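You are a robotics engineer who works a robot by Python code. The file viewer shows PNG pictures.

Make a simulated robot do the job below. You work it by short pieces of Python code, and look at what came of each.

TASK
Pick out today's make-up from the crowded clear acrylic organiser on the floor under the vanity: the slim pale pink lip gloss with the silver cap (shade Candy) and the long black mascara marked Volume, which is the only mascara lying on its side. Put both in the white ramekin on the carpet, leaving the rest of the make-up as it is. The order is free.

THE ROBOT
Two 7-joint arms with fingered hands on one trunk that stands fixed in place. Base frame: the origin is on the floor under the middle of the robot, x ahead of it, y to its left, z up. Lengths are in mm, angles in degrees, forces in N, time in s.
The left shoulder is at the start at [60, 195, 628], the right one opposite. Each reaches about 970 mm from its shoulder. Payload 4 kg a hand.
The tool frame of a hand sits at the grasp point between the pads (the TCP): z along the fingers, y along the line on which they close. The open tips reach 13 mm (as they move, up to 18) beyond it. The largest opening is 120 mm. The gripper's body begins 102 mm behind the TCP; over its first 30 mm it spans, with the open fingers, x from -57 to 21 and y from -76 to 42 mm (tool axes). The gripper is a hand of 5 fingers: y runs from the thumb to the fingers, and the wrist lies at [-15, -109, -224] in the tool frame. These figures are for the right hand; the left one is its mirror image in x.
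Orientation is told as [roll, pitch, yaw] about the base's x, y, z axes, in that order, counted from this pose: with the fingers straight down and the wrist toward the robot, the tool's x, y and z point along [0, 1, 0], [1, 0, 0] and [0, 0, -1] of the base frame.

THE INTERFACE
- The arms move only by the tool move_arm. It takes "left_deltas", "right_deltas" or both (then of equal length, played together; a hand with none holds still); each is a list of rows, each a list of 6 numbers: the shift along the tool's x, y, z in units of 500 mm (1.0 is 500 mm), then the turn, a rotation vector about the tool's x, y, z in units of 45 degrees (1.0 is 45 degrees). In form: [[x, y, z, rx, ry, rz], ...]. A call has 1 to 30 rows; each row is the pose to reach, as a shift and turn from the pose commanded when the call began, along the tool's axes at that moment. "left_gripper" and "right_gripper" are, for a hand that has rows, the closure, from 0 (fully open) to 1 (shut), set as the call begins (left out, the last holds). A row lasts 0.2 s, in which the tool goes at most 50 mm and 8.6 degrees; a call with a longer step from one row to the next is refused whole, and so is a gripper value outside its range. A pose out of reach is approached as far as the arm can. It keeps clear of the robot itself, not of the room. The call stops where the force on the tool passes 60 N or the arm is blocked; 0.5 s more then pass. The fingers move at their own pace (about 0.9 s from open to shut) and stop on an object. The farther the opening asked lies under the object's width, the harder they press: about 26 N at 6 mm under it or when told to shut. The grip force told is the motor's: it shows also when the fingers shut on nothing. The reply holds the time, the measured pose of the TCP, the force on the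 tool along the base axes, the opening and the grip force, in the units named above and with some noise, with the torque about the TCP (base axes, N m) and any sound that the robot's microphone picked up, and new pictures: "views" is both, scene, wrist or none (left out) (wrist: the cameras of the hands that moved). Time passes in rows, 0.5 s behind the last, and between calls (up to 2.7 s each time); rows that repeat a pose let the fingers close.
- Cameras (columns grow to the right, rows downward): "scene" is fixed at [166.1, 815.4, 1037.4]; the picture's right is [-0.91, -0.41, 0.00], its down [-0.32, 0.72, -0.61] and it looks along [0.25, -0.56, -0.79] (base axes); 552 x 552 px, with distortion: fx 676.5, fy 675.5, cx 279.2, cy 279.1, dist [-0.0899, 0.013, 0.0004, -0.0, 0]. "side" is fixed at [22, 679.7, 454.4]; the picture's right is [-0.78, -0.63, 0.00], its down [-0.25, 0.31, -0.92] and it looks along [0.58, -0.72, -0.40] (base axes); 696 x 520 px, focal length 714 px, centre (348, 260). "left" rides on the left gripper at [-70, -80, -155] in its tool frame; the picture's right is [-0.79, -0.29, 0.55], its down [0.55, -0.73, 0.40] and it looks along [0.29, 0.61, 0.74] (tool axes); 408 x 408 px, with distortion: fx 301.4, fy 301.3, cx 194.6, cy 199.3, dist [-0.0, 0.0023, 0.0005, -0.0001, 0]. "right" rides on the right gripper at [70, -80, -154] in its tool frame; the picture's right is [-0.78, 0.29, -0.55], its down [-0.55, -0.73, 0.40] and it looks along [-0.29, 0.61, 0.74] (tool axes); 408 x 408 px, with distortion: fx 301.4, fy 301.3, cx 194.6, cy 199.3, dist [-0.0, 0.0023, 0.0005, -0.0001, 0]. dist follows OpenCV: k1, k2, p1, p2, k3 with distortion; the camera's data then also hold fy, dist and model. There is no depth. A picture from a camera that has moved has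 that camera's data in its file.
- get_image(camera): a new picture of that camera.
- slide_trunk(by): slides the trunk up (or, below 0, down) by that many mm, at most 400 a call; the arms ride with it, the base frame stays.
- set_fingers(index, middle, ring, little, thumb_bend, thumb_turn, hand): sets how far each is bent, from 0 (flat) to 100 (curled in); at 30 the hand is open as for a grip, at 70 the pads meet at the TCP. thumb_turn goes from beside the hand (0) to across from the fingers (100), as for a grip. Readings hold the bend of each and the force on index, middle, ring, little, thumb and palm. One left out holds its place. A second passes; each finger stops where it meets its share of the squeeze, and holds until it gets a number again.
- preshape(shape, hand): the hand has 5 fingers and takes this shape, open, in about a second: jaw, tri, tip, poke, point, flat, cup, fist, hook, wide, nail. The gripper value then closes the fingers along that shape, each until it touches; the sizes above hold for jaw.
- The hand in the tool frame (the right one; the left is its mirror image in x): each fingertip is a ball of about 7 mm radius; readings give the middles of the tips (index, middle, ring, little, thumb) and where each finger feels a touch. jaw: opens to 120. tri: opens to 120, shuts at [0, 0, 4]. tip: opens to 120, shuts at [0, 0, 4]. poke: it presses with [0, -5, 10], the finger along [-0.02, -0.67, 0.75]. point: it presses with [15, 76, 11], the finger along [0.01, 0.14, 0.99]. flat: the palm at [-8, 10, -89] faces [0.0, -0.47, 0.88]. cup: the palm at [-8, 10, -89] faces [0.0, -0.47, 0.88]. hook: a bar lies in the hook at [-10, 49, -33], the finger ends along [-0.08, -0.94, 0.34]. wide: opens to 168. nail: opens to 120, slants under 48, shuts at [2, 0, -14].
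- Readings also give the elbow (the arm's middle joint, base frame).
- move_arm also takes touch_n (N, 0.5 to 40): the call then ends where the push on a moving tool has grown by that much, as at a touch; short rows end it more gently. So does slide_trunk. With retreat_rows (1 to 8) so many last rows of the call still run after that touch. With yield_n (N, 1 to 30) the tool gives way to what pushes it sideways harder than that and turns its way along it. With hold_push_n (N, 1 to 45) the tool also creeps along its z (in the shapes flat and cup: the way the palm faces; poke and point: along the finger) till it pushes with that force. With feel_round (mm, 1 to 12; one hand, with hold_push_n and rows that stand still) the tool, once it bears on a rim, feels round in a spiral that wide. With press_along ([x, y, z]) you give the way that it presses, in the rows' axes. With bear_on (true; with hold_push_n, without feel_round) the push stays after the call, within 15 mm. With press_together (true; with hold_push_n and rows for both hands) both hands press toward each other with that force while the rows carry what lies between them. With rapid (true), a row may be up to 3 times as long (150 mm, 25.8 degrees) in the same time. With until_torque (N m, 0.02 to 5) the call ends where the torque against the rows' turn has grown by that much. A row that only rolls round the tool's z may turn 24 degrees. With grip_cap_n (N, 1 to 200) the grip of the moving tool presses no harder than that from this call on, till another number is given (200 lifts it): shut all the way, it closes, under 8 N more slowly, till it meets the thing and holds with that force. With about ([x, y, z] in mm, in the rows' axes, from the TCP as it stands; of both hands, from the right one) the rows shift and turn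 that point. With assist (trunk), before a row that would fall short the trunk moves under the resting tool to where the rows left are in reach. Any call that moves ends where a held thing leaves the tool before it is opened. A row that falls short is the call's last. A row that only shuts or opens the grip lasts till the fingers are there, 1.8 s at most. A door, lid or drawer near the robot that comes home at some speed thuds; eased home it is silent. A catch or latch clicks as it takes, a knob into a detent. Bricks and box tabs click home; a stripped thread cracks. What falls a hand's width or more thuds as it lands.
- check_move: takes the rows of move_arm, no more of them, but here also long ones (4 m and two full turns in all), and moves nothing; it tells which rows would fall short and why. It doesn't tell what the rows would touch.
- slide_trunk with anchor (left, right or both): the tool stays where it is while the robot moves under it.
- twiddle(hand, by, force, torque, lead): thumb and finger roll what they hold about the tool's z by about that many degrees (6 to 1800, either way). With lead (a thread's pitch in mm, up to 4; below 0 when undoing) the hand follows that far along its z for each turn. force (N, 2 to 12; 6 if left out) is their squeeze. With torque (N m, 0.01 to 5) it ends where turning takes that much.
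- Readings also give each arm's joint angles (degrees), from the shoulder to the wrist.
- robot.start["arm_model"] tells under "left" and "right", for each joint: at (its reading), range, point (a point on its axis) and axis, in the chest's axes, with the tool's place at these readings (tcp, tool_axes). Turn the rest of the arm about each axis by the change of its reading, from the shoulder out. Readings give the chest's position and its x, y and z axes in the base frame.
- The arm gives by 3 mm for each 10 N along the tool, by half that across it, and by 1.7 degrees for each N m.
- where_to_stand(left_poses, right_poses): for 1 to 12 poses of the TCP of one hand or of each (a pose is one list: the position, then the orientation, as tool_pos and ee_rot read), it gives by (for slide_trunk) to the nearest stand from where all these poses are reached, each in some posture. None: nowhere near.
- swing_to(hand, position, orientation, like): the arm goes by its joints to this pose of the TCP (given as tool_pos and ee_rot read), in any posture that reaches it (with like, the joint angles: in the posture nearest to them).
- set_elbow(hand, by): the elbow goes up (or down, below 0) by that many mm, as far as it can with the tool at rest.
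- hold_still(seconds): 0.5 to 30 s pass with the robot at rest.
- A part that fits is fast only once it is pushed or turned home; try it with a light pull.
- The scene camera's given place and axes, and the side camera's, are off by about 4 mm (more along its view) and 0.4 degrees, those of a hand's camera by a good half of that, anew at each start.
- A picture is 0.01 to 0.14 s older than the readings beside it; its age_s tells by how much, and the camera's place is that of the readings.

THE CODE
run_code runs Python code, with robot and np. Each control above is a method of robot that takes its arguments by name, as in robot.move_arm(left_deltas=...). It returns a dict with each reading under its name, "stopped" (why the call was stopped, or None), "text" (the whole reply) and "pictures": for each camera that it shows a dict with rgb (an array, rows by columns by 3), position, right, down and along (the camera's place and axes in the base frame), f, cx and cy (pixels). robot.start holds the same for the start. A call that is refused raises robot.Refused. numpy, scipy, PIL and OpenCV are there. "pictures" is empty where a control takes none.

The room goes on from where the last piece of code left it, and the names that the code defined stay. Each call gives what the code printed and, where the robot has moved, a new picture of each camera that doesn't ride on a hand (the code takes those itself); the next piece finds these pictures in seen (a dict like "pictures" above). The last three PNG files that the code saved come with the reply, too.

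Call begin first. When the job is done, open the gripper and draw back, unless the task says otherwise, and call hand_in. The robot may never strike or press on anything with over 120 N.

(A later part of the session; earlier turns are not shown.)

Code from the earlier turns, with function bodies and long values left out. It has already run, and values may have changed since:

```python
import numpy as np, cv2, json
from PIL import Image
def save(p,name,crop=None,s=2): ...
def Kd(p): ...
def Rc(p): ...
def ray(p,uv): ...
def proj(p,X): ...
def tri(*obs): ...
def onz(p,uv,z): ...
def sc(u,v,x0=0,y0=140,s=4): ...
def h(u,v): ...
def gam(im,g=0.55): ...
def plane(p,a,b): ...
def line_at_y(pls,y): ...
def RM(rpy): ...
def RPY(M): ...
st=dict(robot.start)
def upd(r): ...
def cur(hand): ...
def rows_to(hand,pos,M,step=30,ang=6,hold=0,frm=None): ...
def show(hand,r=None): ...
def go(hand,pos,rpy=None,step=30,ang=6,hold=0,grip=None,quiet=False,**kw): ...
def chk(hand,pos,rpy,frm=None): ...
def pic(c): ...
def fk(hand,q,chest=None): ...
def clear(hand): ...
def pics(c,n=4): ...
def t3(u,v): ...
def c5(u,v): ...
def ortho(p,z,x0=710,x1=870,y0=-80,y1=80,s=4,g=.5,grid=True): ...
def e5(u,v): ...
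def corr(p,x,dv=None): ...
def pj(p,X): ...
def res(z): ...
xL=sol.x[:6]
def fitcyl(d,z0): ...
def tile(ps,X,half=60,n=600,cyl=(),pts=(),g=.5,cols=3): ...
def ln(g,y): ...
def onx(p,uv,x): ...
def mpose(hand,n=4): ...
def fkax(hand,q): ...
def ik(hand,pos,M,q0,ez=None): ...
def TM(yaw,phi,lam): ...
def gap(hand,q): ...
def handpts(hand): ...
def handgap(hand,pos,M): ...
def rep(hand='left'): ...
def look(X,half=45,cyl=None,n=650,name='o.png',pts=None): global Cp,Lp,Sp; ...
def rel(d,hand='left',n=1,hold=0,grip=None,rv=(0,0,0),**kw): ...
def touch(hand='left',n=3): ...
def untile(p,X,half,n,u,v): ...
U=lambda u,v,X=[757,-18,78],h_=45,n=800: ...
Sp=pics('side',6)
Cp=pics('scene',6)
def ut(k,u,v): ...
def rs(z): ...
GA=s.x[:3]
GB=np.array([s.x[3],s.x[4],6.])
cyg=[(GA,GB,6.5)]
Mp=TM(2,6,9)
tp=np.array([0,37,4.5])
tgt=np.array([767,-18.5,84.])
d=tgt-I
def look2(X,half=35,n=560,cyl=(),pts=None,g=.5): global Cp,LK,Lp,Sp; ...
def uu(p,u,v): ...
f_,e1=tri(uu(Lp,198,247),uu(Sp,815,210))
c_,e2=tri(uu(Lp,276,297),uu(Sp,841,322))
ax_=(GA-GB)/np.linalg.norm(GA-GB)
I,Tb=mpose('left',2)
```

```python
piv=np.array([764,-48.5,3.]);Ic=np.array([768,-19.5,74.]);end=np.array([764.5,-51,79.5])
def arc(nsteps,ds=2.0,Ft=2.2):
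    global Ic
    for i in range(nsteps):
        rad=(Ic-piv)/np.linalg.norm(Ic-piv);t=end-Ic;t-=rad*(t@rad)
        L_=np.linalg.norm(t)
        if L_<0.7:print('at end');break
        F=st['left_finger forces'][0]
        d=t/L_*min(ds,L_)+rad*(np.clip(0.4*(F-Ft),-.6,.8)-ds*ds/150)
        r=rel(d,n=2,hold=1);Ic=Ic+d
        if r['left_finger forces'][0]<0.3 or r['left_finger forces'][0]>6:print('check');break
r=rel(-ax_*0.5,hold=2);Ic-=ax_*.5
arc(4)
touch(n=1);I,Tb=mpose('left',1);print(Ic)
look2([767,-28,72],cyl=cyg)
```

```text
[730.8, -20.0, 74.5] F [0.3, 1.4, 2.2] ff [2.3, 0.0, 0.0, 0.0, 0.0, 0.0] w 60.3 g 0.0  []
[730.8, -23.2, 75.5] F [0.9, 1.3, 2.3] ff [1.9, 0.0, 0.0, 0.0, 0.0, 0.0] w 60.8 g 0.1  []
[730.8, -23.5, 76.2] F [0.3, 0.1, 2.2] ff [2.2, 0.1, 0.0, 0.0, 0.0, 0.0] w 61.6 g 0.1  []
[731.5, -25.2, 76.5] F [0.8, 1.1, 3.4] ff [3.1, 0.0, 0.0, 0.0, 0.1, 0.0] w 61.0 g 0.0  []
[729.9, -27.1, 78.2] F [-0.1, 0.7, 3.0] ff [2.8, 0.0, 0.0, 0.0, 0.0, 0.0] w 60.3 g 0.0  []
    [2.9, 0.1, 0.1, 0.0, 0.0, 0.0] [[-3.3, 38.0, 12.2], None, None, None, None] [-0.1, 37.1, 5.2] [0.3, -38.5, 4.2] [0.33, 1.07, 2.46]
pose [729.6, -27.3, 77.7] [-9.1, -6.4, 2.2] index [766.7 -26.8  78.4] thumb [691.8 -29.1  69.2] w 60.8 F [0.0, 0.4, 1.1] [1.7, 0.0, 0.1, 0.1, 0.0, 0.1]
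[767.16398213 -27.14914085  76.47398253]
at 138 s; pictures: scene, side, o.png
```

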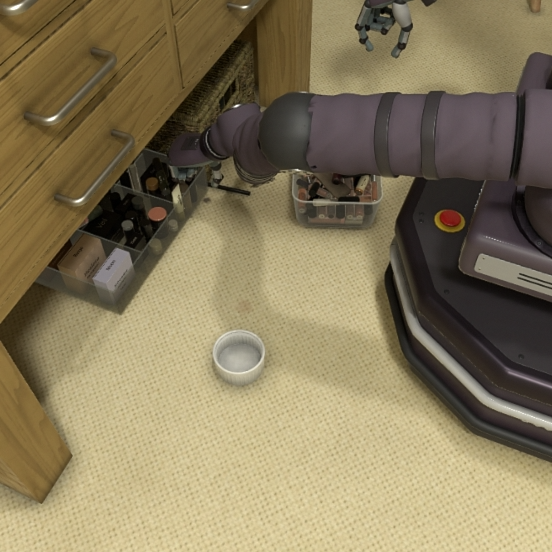

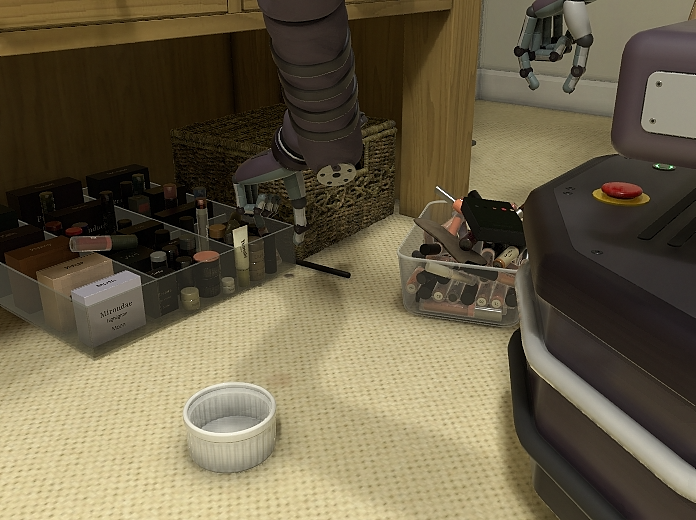

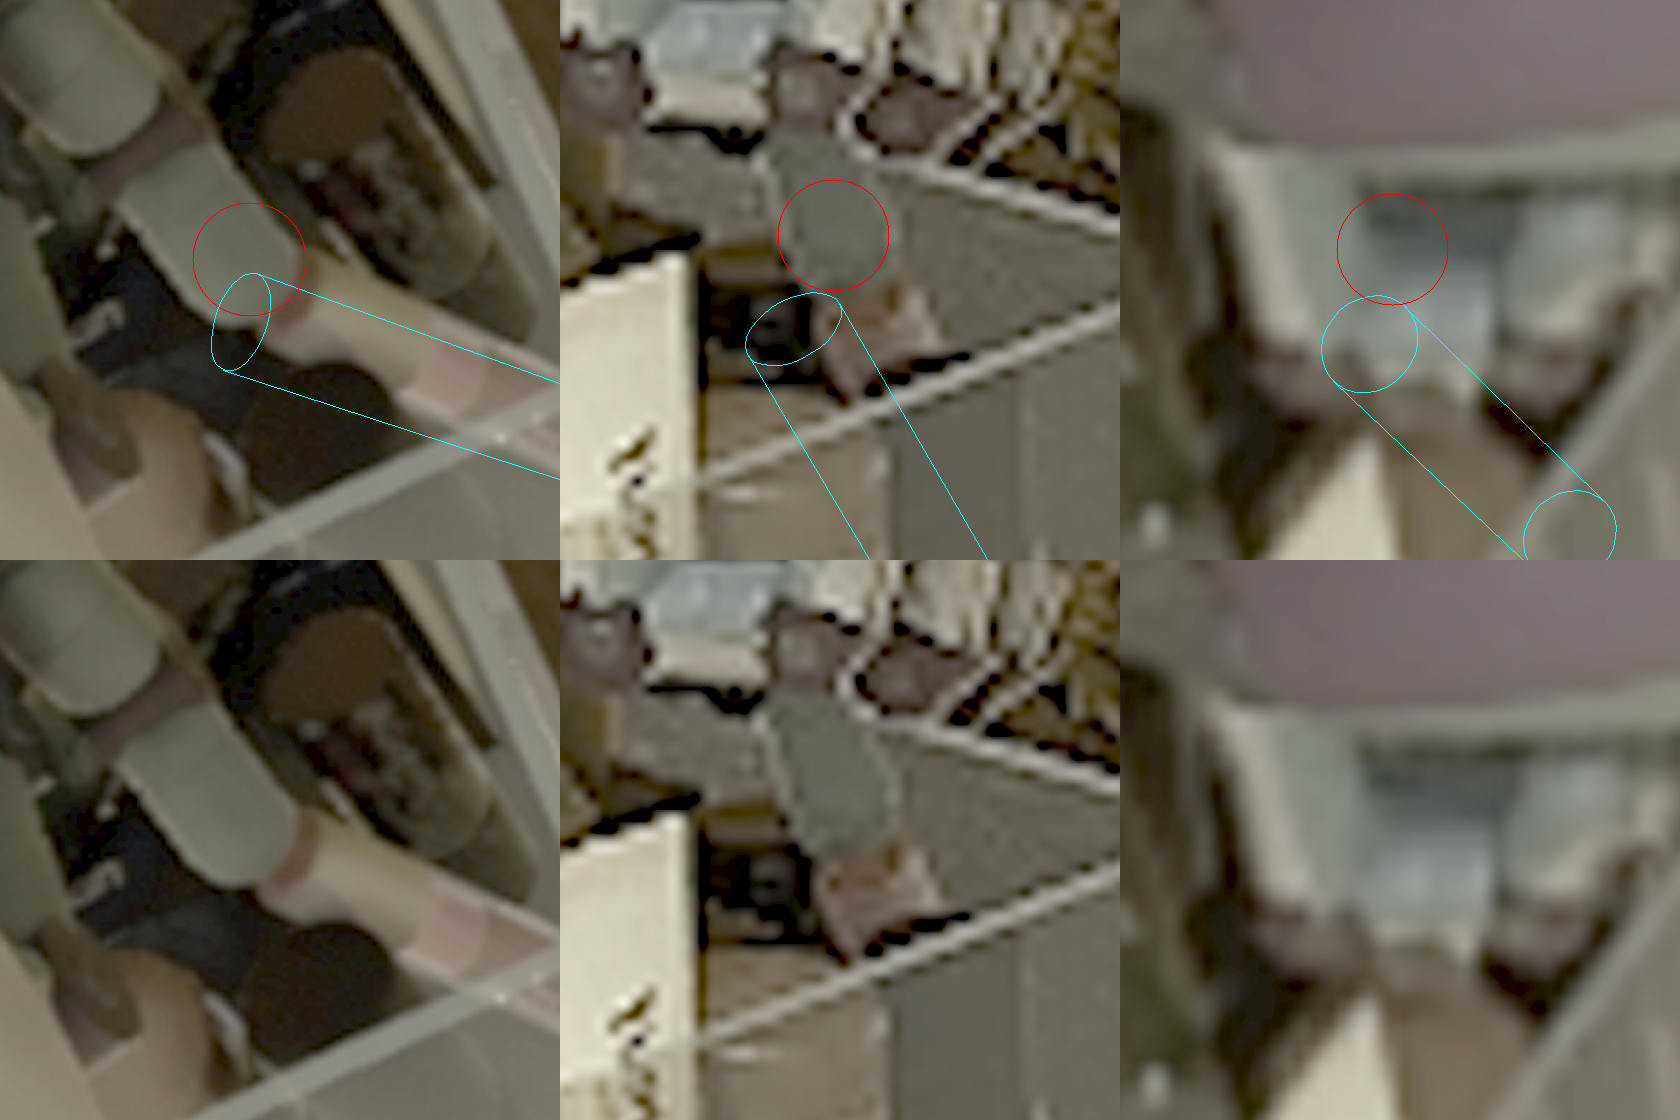

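```python
arc(8)
touch(n=1);I,Tb=mpose('left',1);print(Ic);rep()
look2([766,-45,55],half=55,cyl=[([764,-52.5,3],[764,-52.5,73],6.5)])
```

```text
[730.3, -29.0, 78.6] F [1.2, 1.2, 3.1] ff [1.7, 0.0, 0.0, 0.0, 0.0, 0.1] w 61.2 g 0.0  []
[730.0, -31.8, 78.8] F [0.6, 0.3, 2.8] ff [3.0, 0.1, 0.1, 0.1, 0.0, 0.1] w 60.8 g 0.0  []
[729.7, -33.7, 79.0] F [0.0, 0.1, 2.7] ff [2.9, 0.1, 0.0, 0.0, 0.1, 0.0] w 60.9 g 0.1  []
[729.5, -34.3, 79.3] F [0.5, 0.3, 1.8] ff [1.6, 0.0, 0.0, 0.0, 0.1, 0.1] w 60.6 g 0.1  []
[729.0, -37.8, 79.1] F [0.4, 0.1, 1.6] ff [1.2, 0.0, 0.0, 0.0, 0.0, 0.0] w 61.5 g 0.1  []
[729.7, -39.7, 80.0] F [0.0, -0.1, 2.9] ff [3.2, 0.0, 0.0, 0.1, 0.0, 0.0] w 60.4 g 0.0  []
[728.1, -42.7, 80.2] F [-0.4, 0.3, 2.8] ff [1.8, 0.0, 0.0, 0.0, 0.0, 0.1] w 60.8 g 0.0  []
[728.4, -42.5, 79.3] F [0.6, 0.1, 2.0] ff [2.7, 0.1, 0.0, 0.0, 0.1, 0.0] w 61.2 g 0.2  []
    [2.8, 0.1, 0.1, 0.1, 0.1, 0.1] [[-4.6, 38.0, 13.2], None, None, None, None] [0.2, 36.1, 5.1] [0.3, -38.5, 4.2] [0.34, -0.18, 2.27]
pose [729.2, -42.6, 78.6] [-9.0, -6.5, 2.3] index [766.5 -43.1  79.7] thumb [691.5 -44.5  70.1] w 61.4 F [0.7, -0.3, 2.2] [2.1, 0.0, 0.1, 0.0, 0.1, 0.0]
[765.42163505 -42.81154868  79.14934356]
q [11.2, 94.4, 21.3, 70.5, -154.3, 35.1, 127.1] gap (51, 107, 105) hand (30, 25)
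at 146 s; pictures: scene, side, o.png
```

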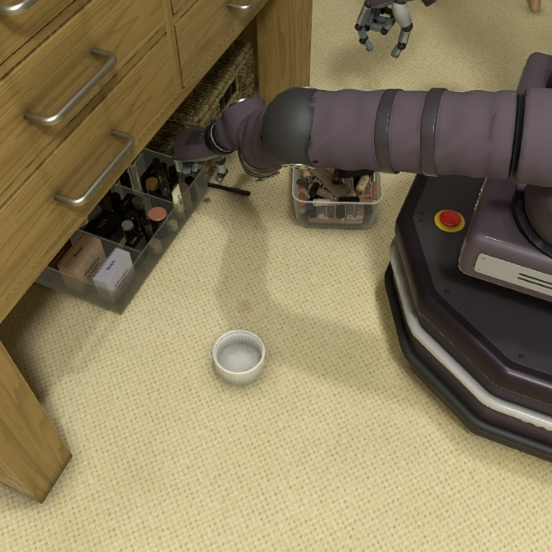

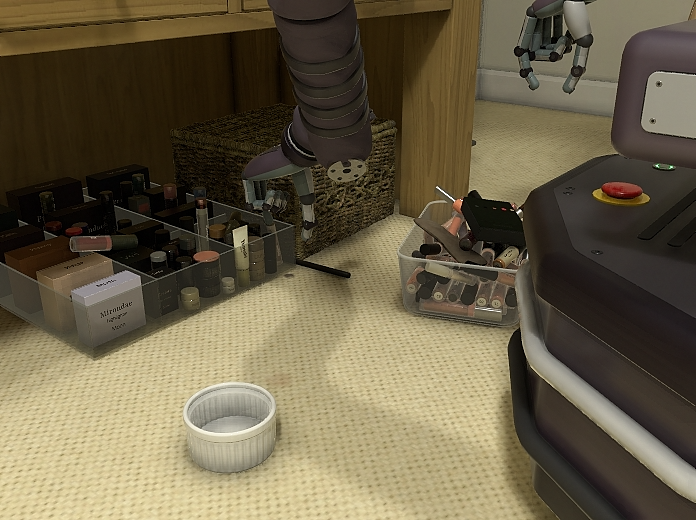

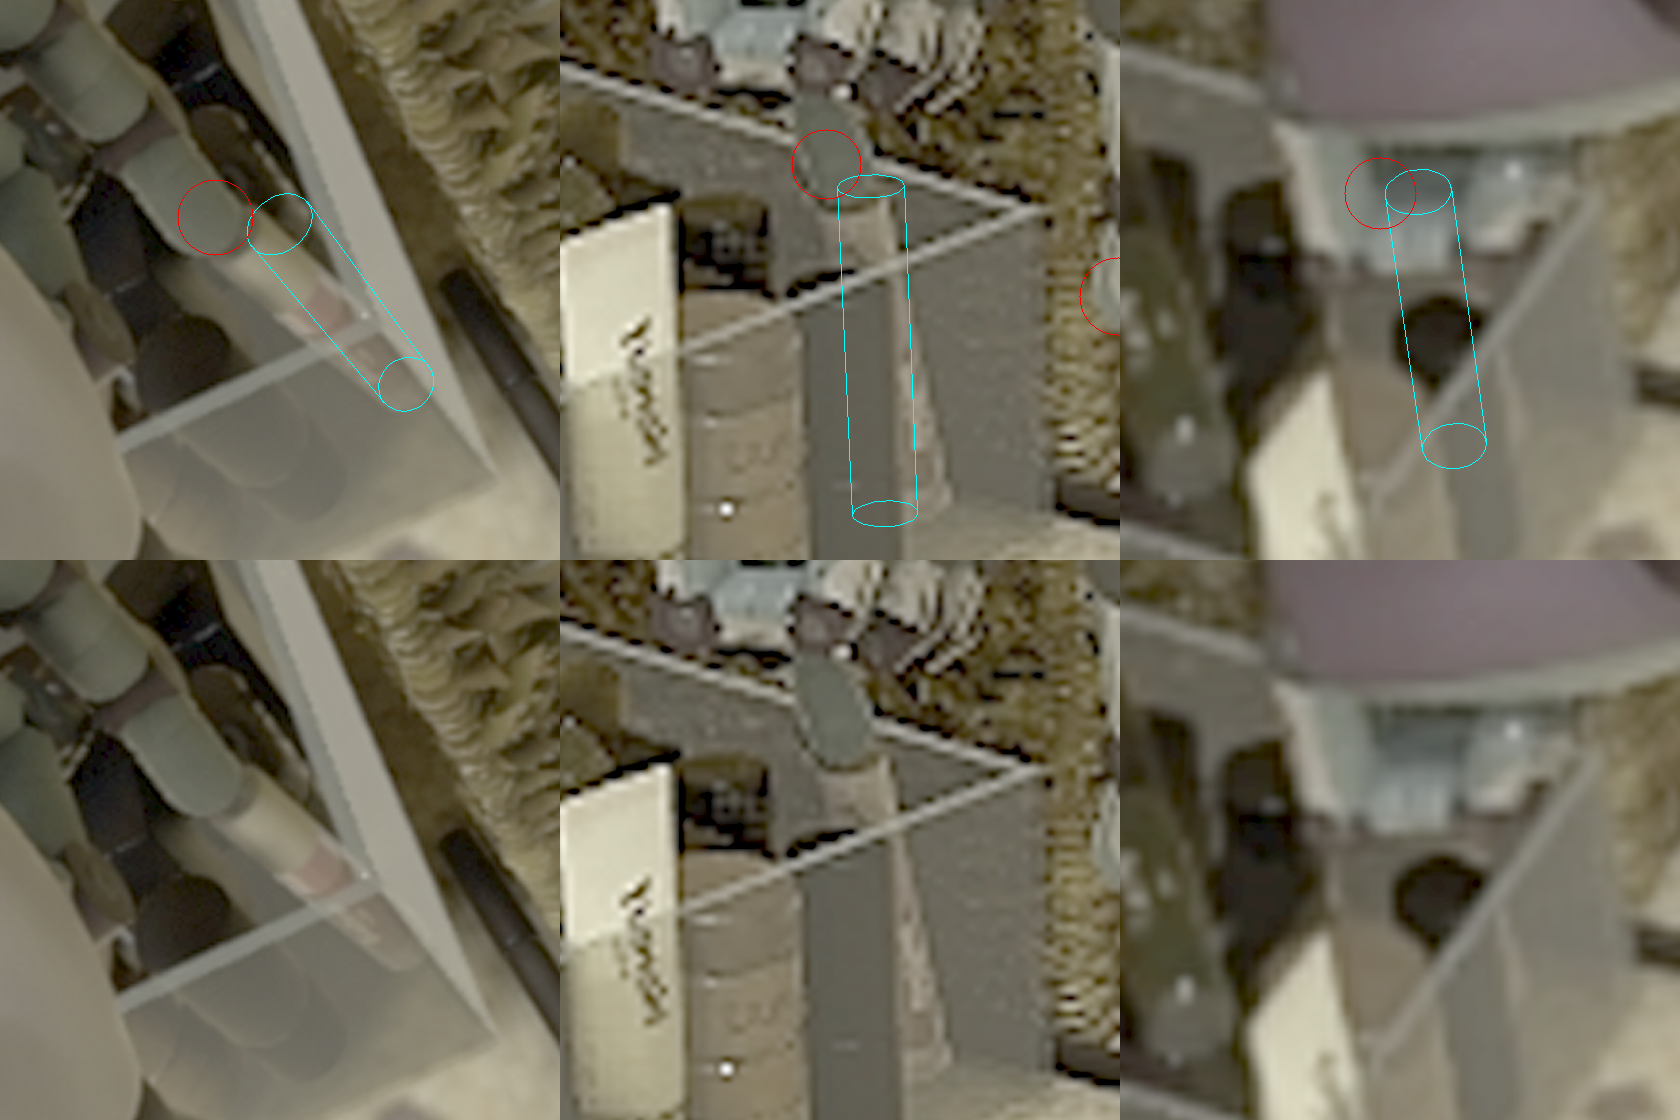

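```python
print('base',tri(uu(Lp,397,386),uu(Sp,919,503)),onz(*uu(Lp,397,386),3),onz(*uu(Lp,397,386),6))
print('top',tri(uu(Lp,226,238),uu(Sp,856,203)))
print('finger',tri(uu(Lp,206,222),uu(Sp,837,172)))
print('corner top',tri(uu(Lp,372,323),uu(Sp,1030,208)),'corner bottom',tri(uu(Lp,497,483),uu(Sp,1052,520)))
Image.fromarray(np.hstack([tile([Lp],[762,-50,35],30,800,g=.8),tile([Sp],[762,-50,35],48,800,g=.6)])).save('o.png')
```

```text
base (array([758.1, -52.9,   8.4]), [3.0, 3.0]) [764.3 -50.5   3. ] [762.6 -51.    6. ]
top (array([762.1, -43.9,  74.3]), [2.7, 2.7])
finger (array([764.1, -42.2,  80. ]), [1.6, 1.6])
corner top (array([733.5, -63.2,  73.6]), [2.0, 2.0]) corner bottom (array([730.8, -64.1,   7.4]), [1.6, 1.6])
at 146 s; pictures: o.png
```

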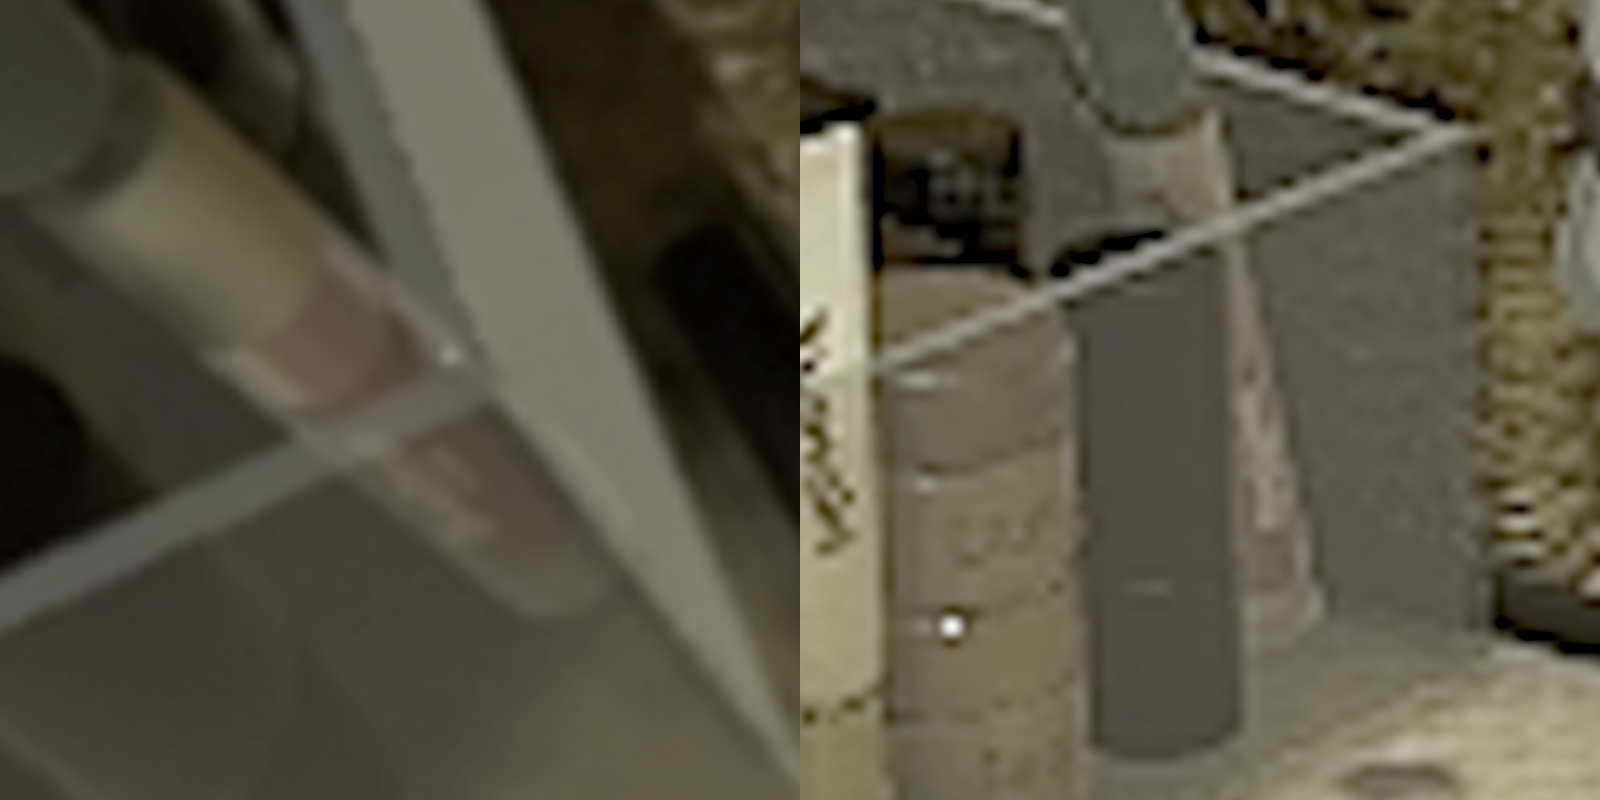

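```python
piv=np.array([761.5,-50,3.]);end=np.array([761.7,-51.8,80])
arc(6,Ft=2.0)
touch(n=1);I,Tb=mpose('left',1);print(Ic);rep()
look2([762,-52,45],half=50,cyl=[([762,-53,3],[762,-53,73],6.5)],g=.6)
```

```text
[726.8, -46.1, 80.6] F [0.4, 0.0, 3.0] ff [2.6, 0.0, 0.1, 0.0, 0.0, 0.0] w 60.1 g 0.1  []
[726.6, -47.9, 79.7] F [-0.8, -0.2, 1.6] ff [1.3, 0.0, 0.0, 0.1, 0.0, 0.0] w 60.0 g 0.2  []
[724.7, -49.5, 81.1] F [0.4, 0.3, 2.1] ff [2.2, 0.0, 0.0, 0.0, 0.0, 0.0] w 60.4 g 0.0  []
[725.3, -51.7, 80.1] F [-0.1, -0.5, 0.7] ff [1.2, 0.0, 0.0, 0.0, 0.0, 0.0] w 60.4 g 0.0  []
[724.6, -53.2, 80.0] F [0.2, 1.0, 2.6] ff [2.6, 0.0, 0.0, 0.0, 0.1, 0.0] w 62.1 g 0.1  []
at end
    [2.4, 0.0, 0.0, 0.1, 0.0, 0.0] [[5.2, 38.1, 11.3], None, None, None, None] [0.5, 36.9, 4.7] [0.3, -38.5, 4.2] [-0.3, 0.35, 2.61]
pose [724.8, -53.2, 80.5] [-9.1, -6.6, 2.2] index [761.9 -50.9  80.1] thumb [687.1 -55.   71.9] w 59.8 F [0.3, -0.3, 3.6] [3.2, 0.1, 0.1, 0.0, 0.0, 0.0]
[761.69227169 -51.79840627  79.31808376]
q [10.3, 94.7, 21.6, 70.7, -153.8, 36.1, 127.1] gap (52, 110, 105) hand (20, 33)
at 151 s; pictures: scene, side, o.png
```

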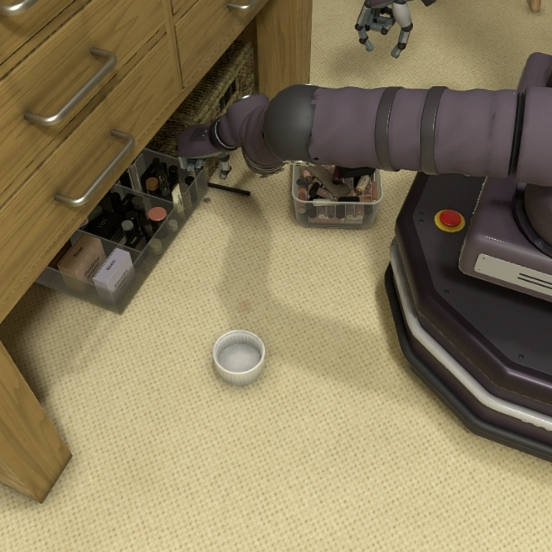

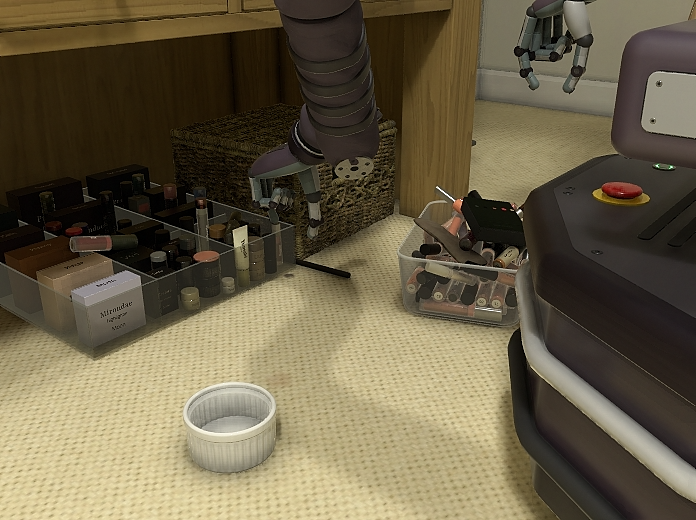

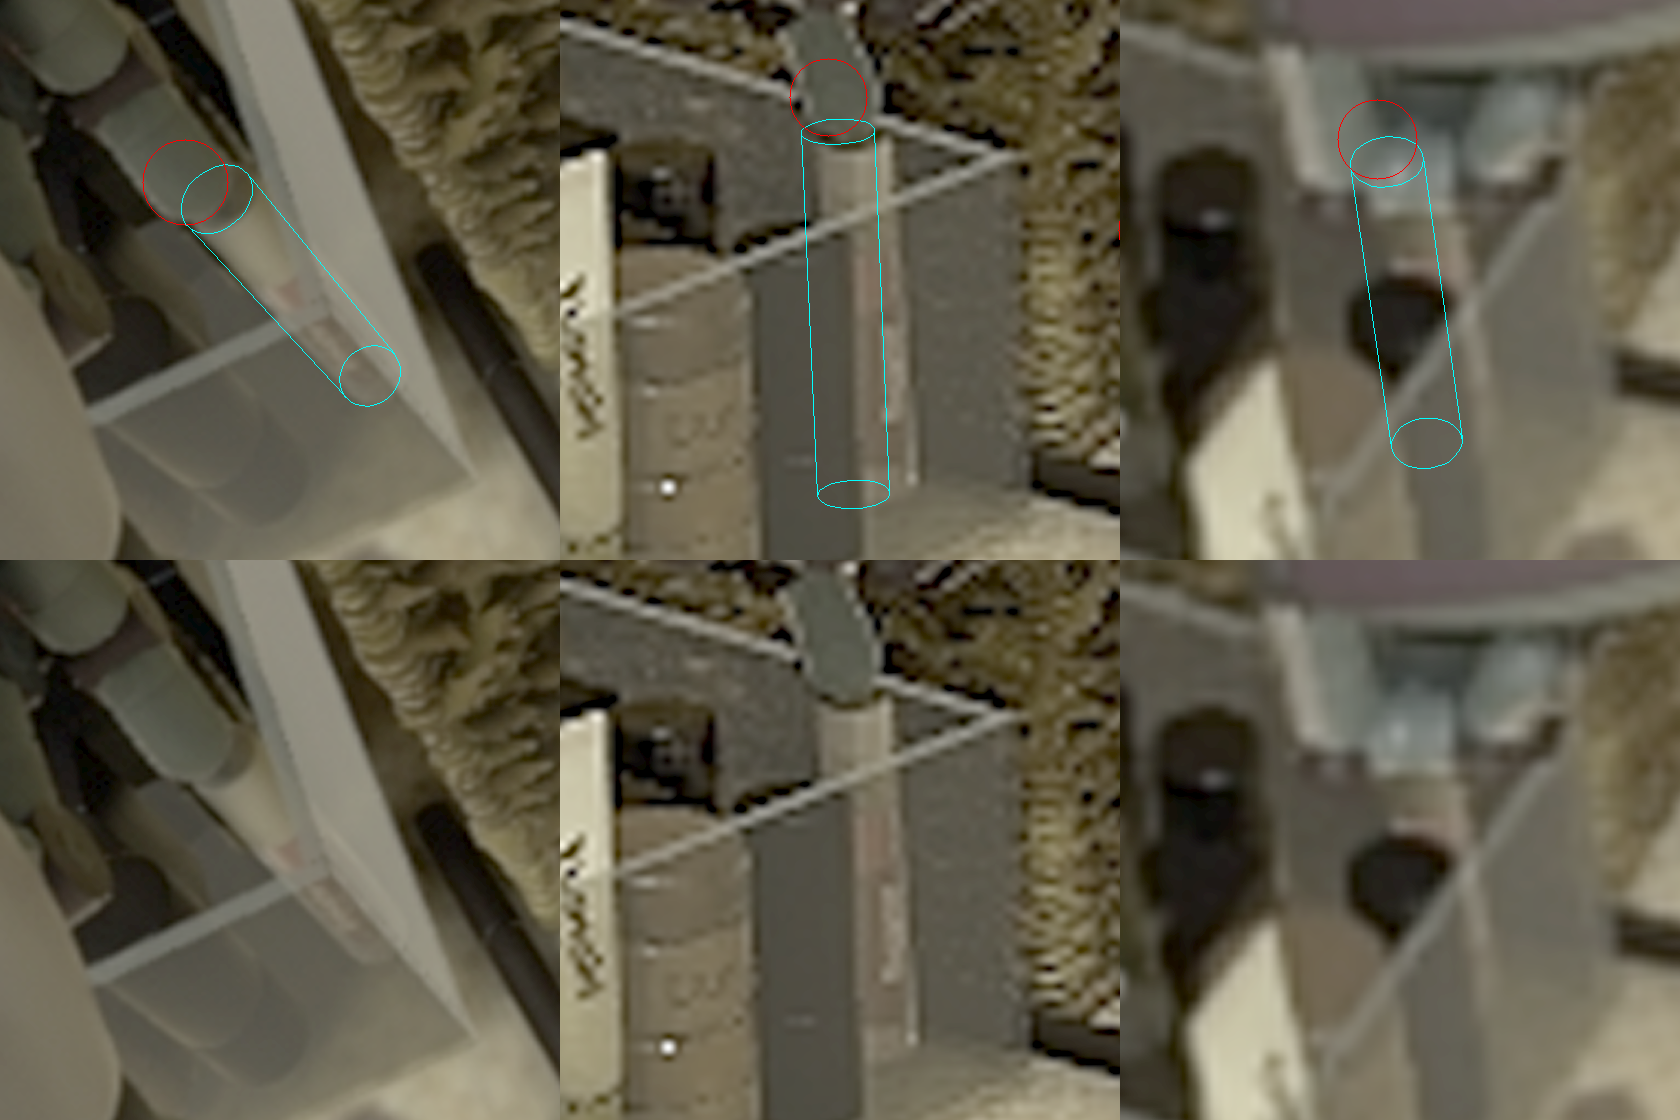

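```python
r=rel((0,0,3.5),n=7,hold=2)
r=rel((0,0,12),n=3,hold=2)
I,Tb=mpose('left',2);rep()
look2([762,-52,60],half=45,cyl=[([762,-53,3],[762,-53,73],6.5)],g=.6)
```

```text
[724.4, -51.5, 82.1] F [-0.7, 0.0, 0.2] ff [0.0, 0.0, 0.0, 0.0, 0.0, 0.0] w 60.7 g 0.0  []
[724.6, -51.2, 93.7] F [0.0, 0.1, 0.4] ff [0.0, 0.0, 0.0, 0.0, 0.1, 0.0] w 60.7 g 0.0  []
pose [724.8, -51.2, 93.75] [-9.0, -6.3, 2.2] index [762.2 -51.3  92.7] thumb [687.  -53.   85.4] w 60.7 F [-0.7, -0.1, 0.5] [0.0, 0.1, 0.0, 0.0, 0.1, 0.0]
q [10.2, 92.6, 21.9, 73.2, -152.4, 36.7, 126.3] gap (41, 98, 114) hand (23, 43)
at 155 s; pictures: scene, side, o.png
```

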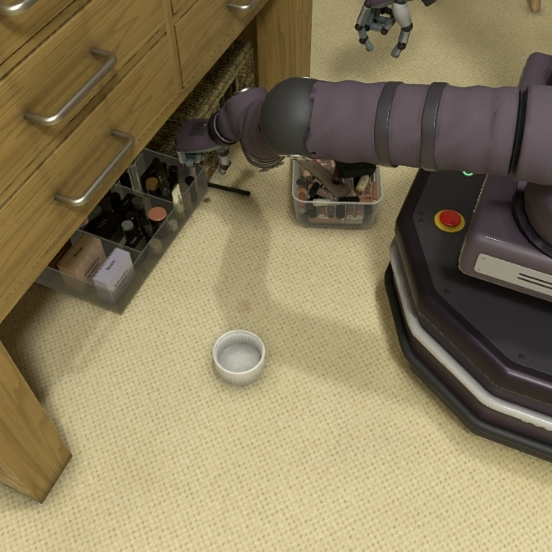

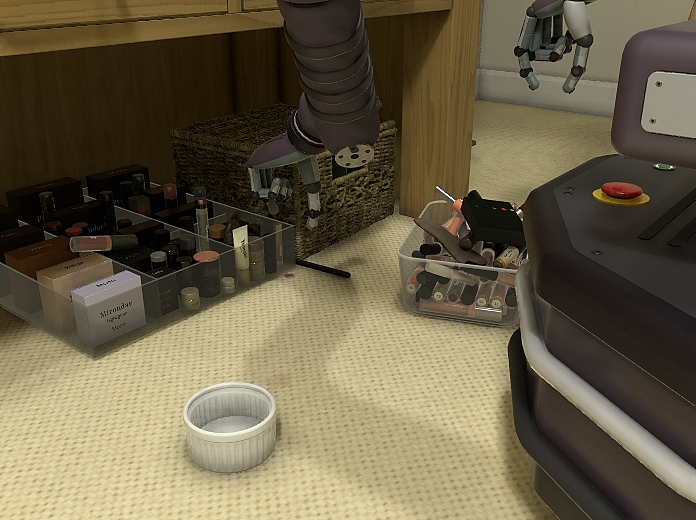

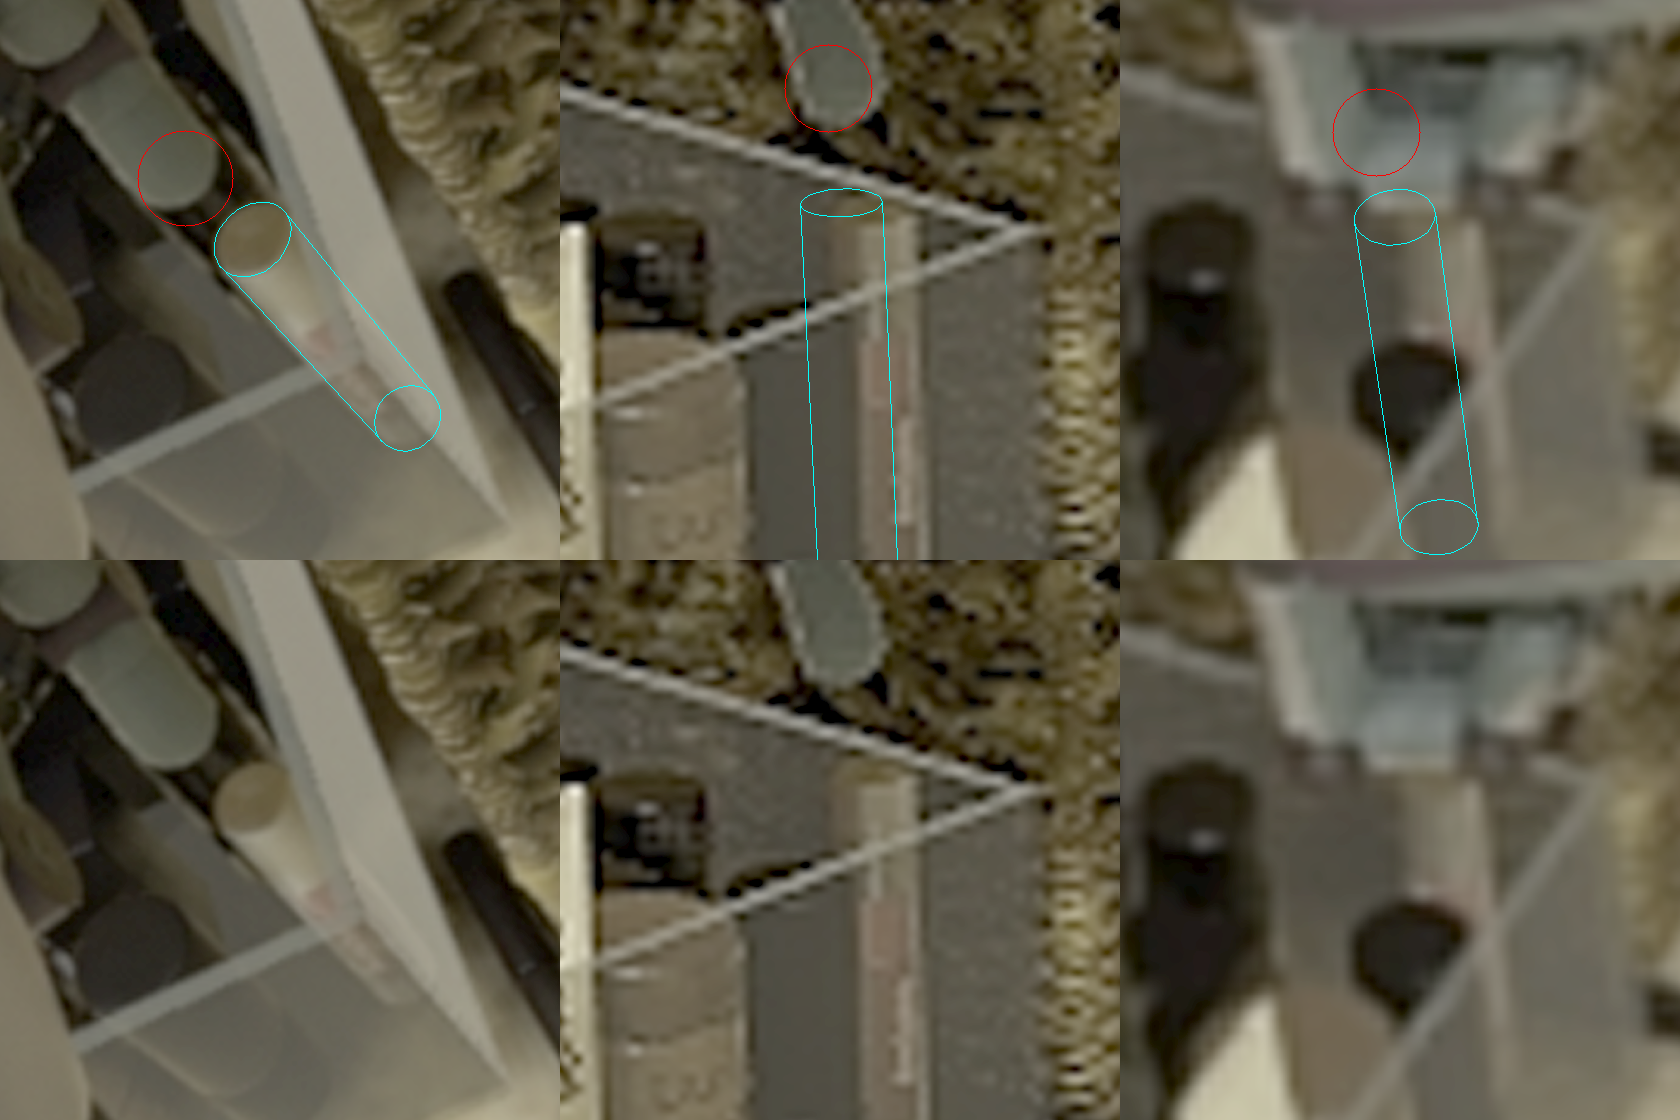

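```python
f_,e1=tri(uu(Lp,168,163),uu(Sp,842,85));c_,e2=tri(uu(Lp,250,237),uu(Sp,875,213));print(f_,e1,c_,e2,c_-f_,I, onz(*uu(Lp,250,237),73))
Mq=TM(0,4,10)
for pos,M in(([762,-52.5,75],Mq),([760,-52.5,90],Mq),([752,-51,100],TM(0,10,10)),([742,-50,125],TM(0,18,10)),([735,-48,152],TM(0,25,10))):
    qq,er=ik('left',np.array(pos,float),M,np.array(st['left_joint angles']),st['left_elbow'][2]);print(pos,qq.round(),round(er,1),gap('left',qq),handgap('left',np.array(pos,float),M))
r=rel((0,0,2),hold=3,grip=0.8)
go('left',[757,-51.5,93],TM(0,6,10),step=8,hold=2);rep()
I,Tb=mpose('left',3)
look2([760,-52,75],half=35,cyl=[([760,-53,3],[760,-53,73],6.5)],g=.6)
```

```text
[761.2 -51.4  95.1] [2.3, 2.3] [758.8 -54.4  73.4] [2.8, 2.8] [ -2.4  -3.  -21.7] [762.16981661 -51.28600251  92.71587701] [762.5 -52.8  73. ]
[762, -52.5, 75] [   1.   96.    7.   57. -142.   19.  131.] 0.0 (30, 112, 75) (21, 28)
[760, -52.5, 90] [   5.   94.   15.   61. -141.   24.  122.] 0.0 (16, 98, 86) (21, 39)
[752, -51, 100] [   9.   93.   18.   67. -158.   31.  132.] 0.0 (33, 102, 103) (22, 45)
[742, -50, 125] [  -2.   86.    3.   76. -164.   37.  155.] 8.7 (50, 95, 129) (23, 68)
[735, -48, 152] [ -14.   83.  -11.   83. -164.   45.  172.] 14.2 (68, 99, 152) (25, 86)
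[725.5, -52.0, 96.9] F [-0.1, 0.3, 0.4] ff [0.1, 0.1, 0.0, 0.0, 0.2, 0.0] w 22.6 g 0.0  []
t 157.5 stop None tool_pos=[756.3, -52.2, 93.4] ee_rot=[-10.1, -5.8, 0.1] force=[0.4, -0.1, 0.2] grip_width=22.6 grasp_force=0.0 elbow=[405.3, 206.9, 506.2] finger forces=[0.0, 0.1, 0.0, 0.0, 0.1, 0.0] chest [1.3, -0.1, 581.7]
  > left joints allow a turn about the tool's z of: [60.0, -60.0]
q [8.6, 95.0, 21.2, 63.9, -148.4, 28.5, 121.5] gap (22, 99, 92) hand (21, 40)
pose [756.3, -52.1, 93.4] [-10.1, -5.9, 0.13] index [776.  -52.6  91.4] thumb [736.2 -52.7  87.7] w 22.6 F [0.4, 0.4, 0.3] [0.1, 0.0, 0.0, 0.0, 0.1, 0.0]
at 159 s; pictures: scene, side, o.png
```

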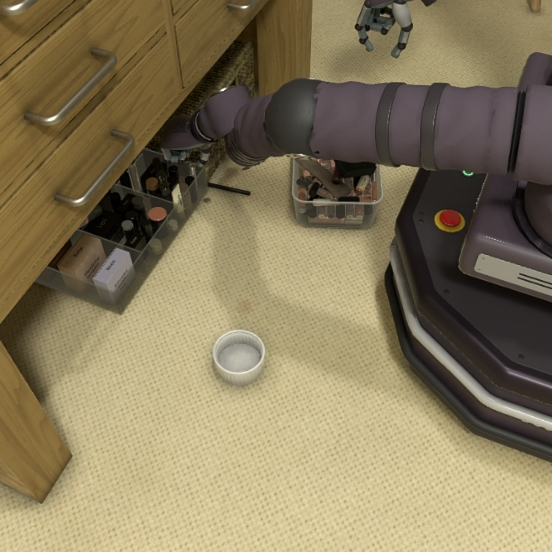

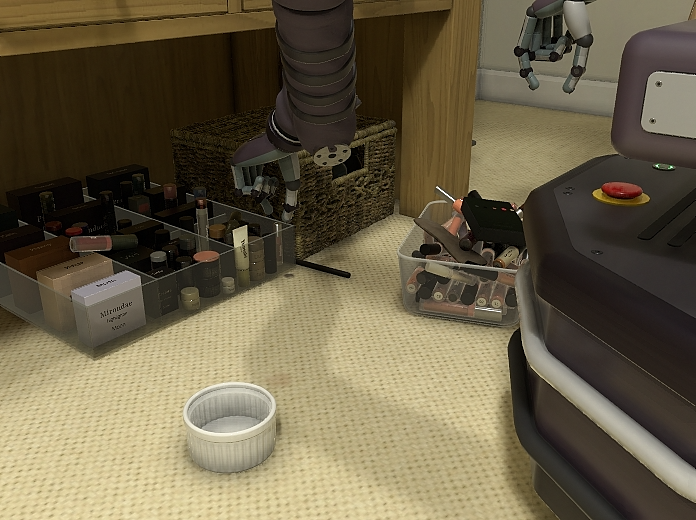

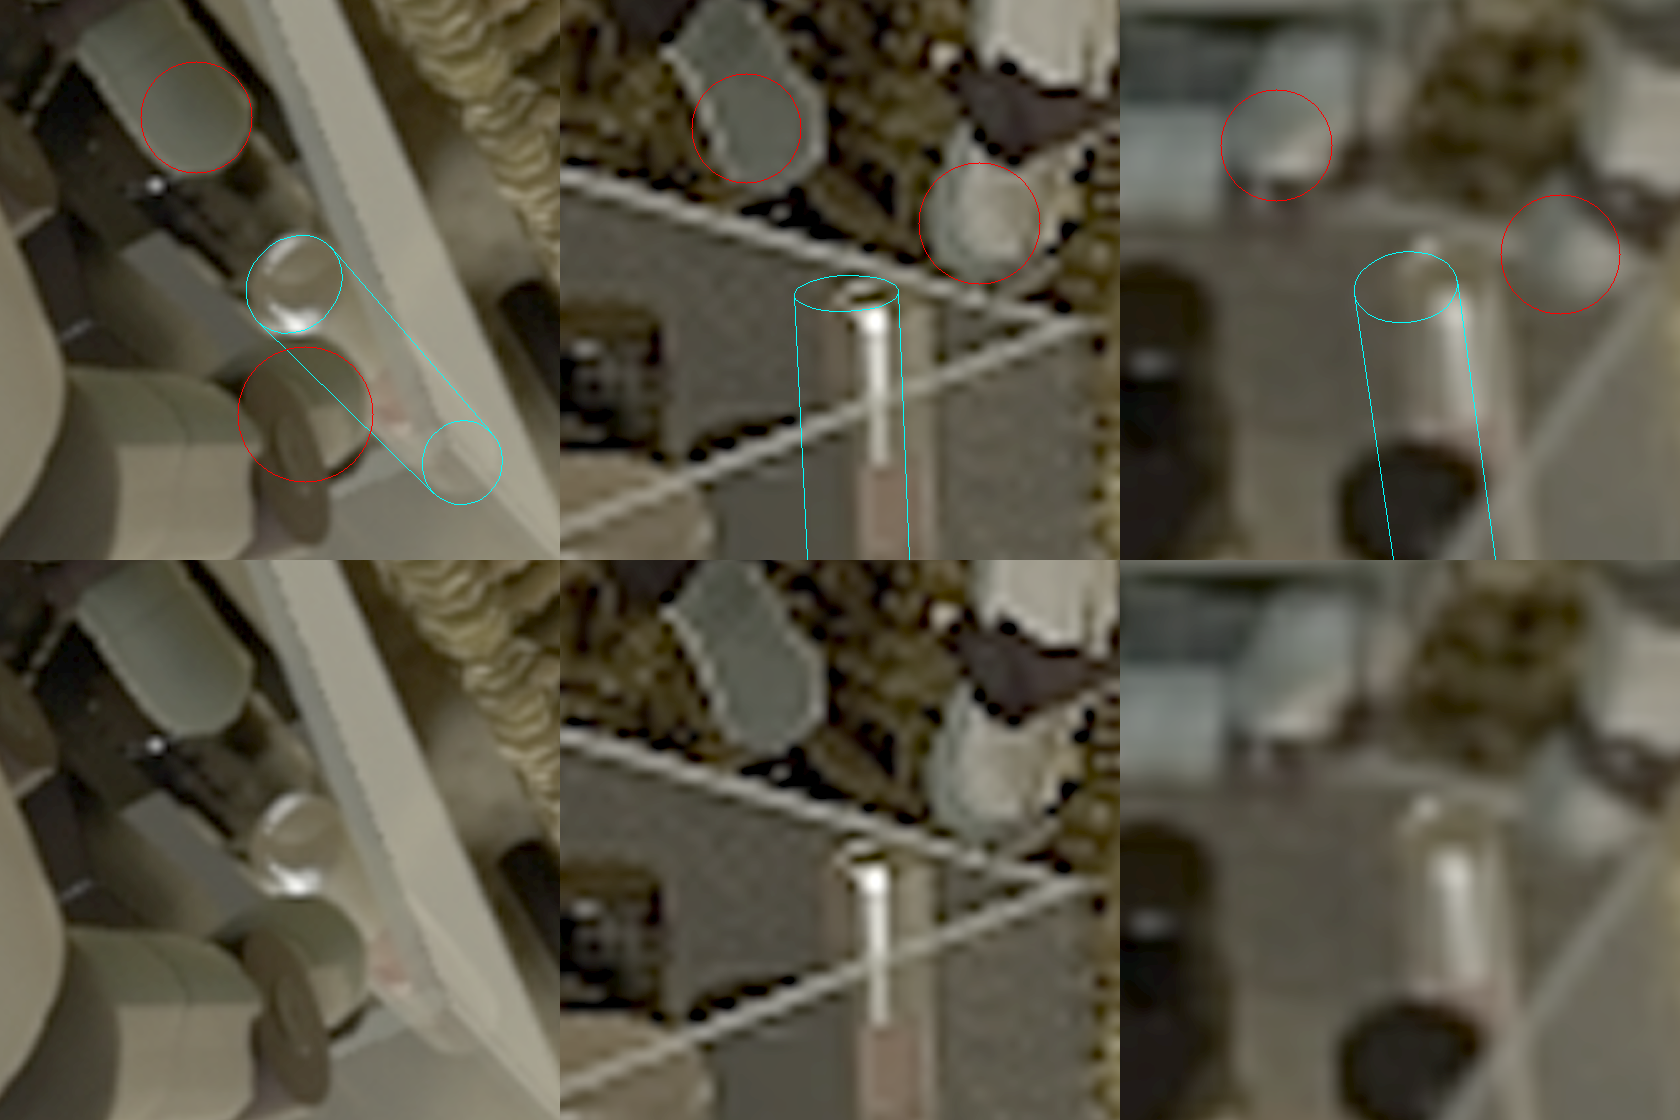

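```python
fi,e1=tri(uu(Lp,195,120),uu(Sp,768,135));ft,e2=tri(uu(Lp,301,404),uu(Sp,988,218));c_,e3=tri(uu(Lp,296,282),uu(Sp,876,300))
print(fi,e1,ft,e2,c_,e3);print('cap - mid',c_-(fi+ft)/2)
print('wall corner',tri(uu(Lp,428,440),uu(Sp,1075,325)))
for pos,M in(([752,-51,100],TM(3,10,6)),([742,-50,125],TM(8,17,4)),([730,-48,150],TM(12,20,0)),([700,-30,160],TM(12,15,0))):
    qq,er=ik('left',np.array(pos,float),M,np.array(st['left_joint angles']),st['left_elbow'][2]);print(pos,qq.round(),round(er,1),gap('left',qq),handgap('left',np.array(pos,float),M))
```

```text
[774.1 -53.1  91.6] [1.3, 1.3] [736.1 -53.3  88.6] [0.8, 0.8] [758.1 -54.4  73. ] [1.7, 1.7]
cap - mid [  3.   -1.2 -17.1]
wall corner (array([732.4, -62.8,  73.2]), [1.9, 1.9])
[752, -51, 100] [   8.   95.   23.   67. -151.   39.  123.] 0.0 (33, 91, 99) (22, 49)
[742, -50, 125] [  10.   95.   26.   74. -158.   54.  127.] 0.0 (51, 87, 124) (25, 74)
[730, -48, 150] [  10.   95.   31.   78. -156.   67.  124.] 0.0 (57, 75, 145) (27, 94)
[700, -30, 160] [  16.   93.   36.   88. -156.   70.  118.] 0.0 (53, 77, 173) (48, 92)
at 159 s; pictures: none, as the robot has not moved
```

```python
r=rel((1,0,-3),hold=3,grip=0.85)
r=rel((1.5,0,-7),n=4,hold=2,rv=(0,2,0))
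ok=max(st['left_finger forces'])<0.4
if ok:
    r=rel((1.0,0,-3),n=3,hold=2,rv=(0,1,0))
touch(n=1);I,Tb=mpose('left',2);rep()
look2([760,-52,72],half=35,cyl=[([759,-53.5,3],[759,-53.5,73],6.5)],g=.6)
```

```text
[756.8, -52.0, 90.1] F [0.4, -0.3, -0.1] ff [0.0, 0.1, 0.0, 0.0, 0.0, 0.0] w 19.7 g 0.0  []
[758.5, -52.6, 82.1] F [1.0, 0.7, -0.4] ff [0.0, 0.0, 0.0, 0.0, 0.0, 0.0] w 18.7 g 0.1  []
[758.8, -52.2, 79.5] F [-0.9, 0.2, -0.1] ff [0.0, 0.0, 0.0, 0.1, 0.1, 0.0] w 18.7 g 0.1  []
    [0.1, 0.0, 0.0, 0.0, 0.0, 0.0] None [0.0, 17.0, 5.6] [0.0, -16.6, 3.3] [-0.43, -0.12, 0.43]
pose [758.9, -52.2, 79.65] [-10.2, -3.1, 0.2] index [776.2 -53.1  75.1] thumb [742.5 -52.8  75.5] w 18.7 F [0.3, -1.0, 0.0] [0.1, 0.0, 0.0, 0.1, 0.0, 0.1]
q [6.3, 96.8, 19.0, 59.2, -140.1, 24.8, 116.7] gap (24, 106, 79) hand (21, 30)
at 164 s; pictures: scene, side, o.png
```

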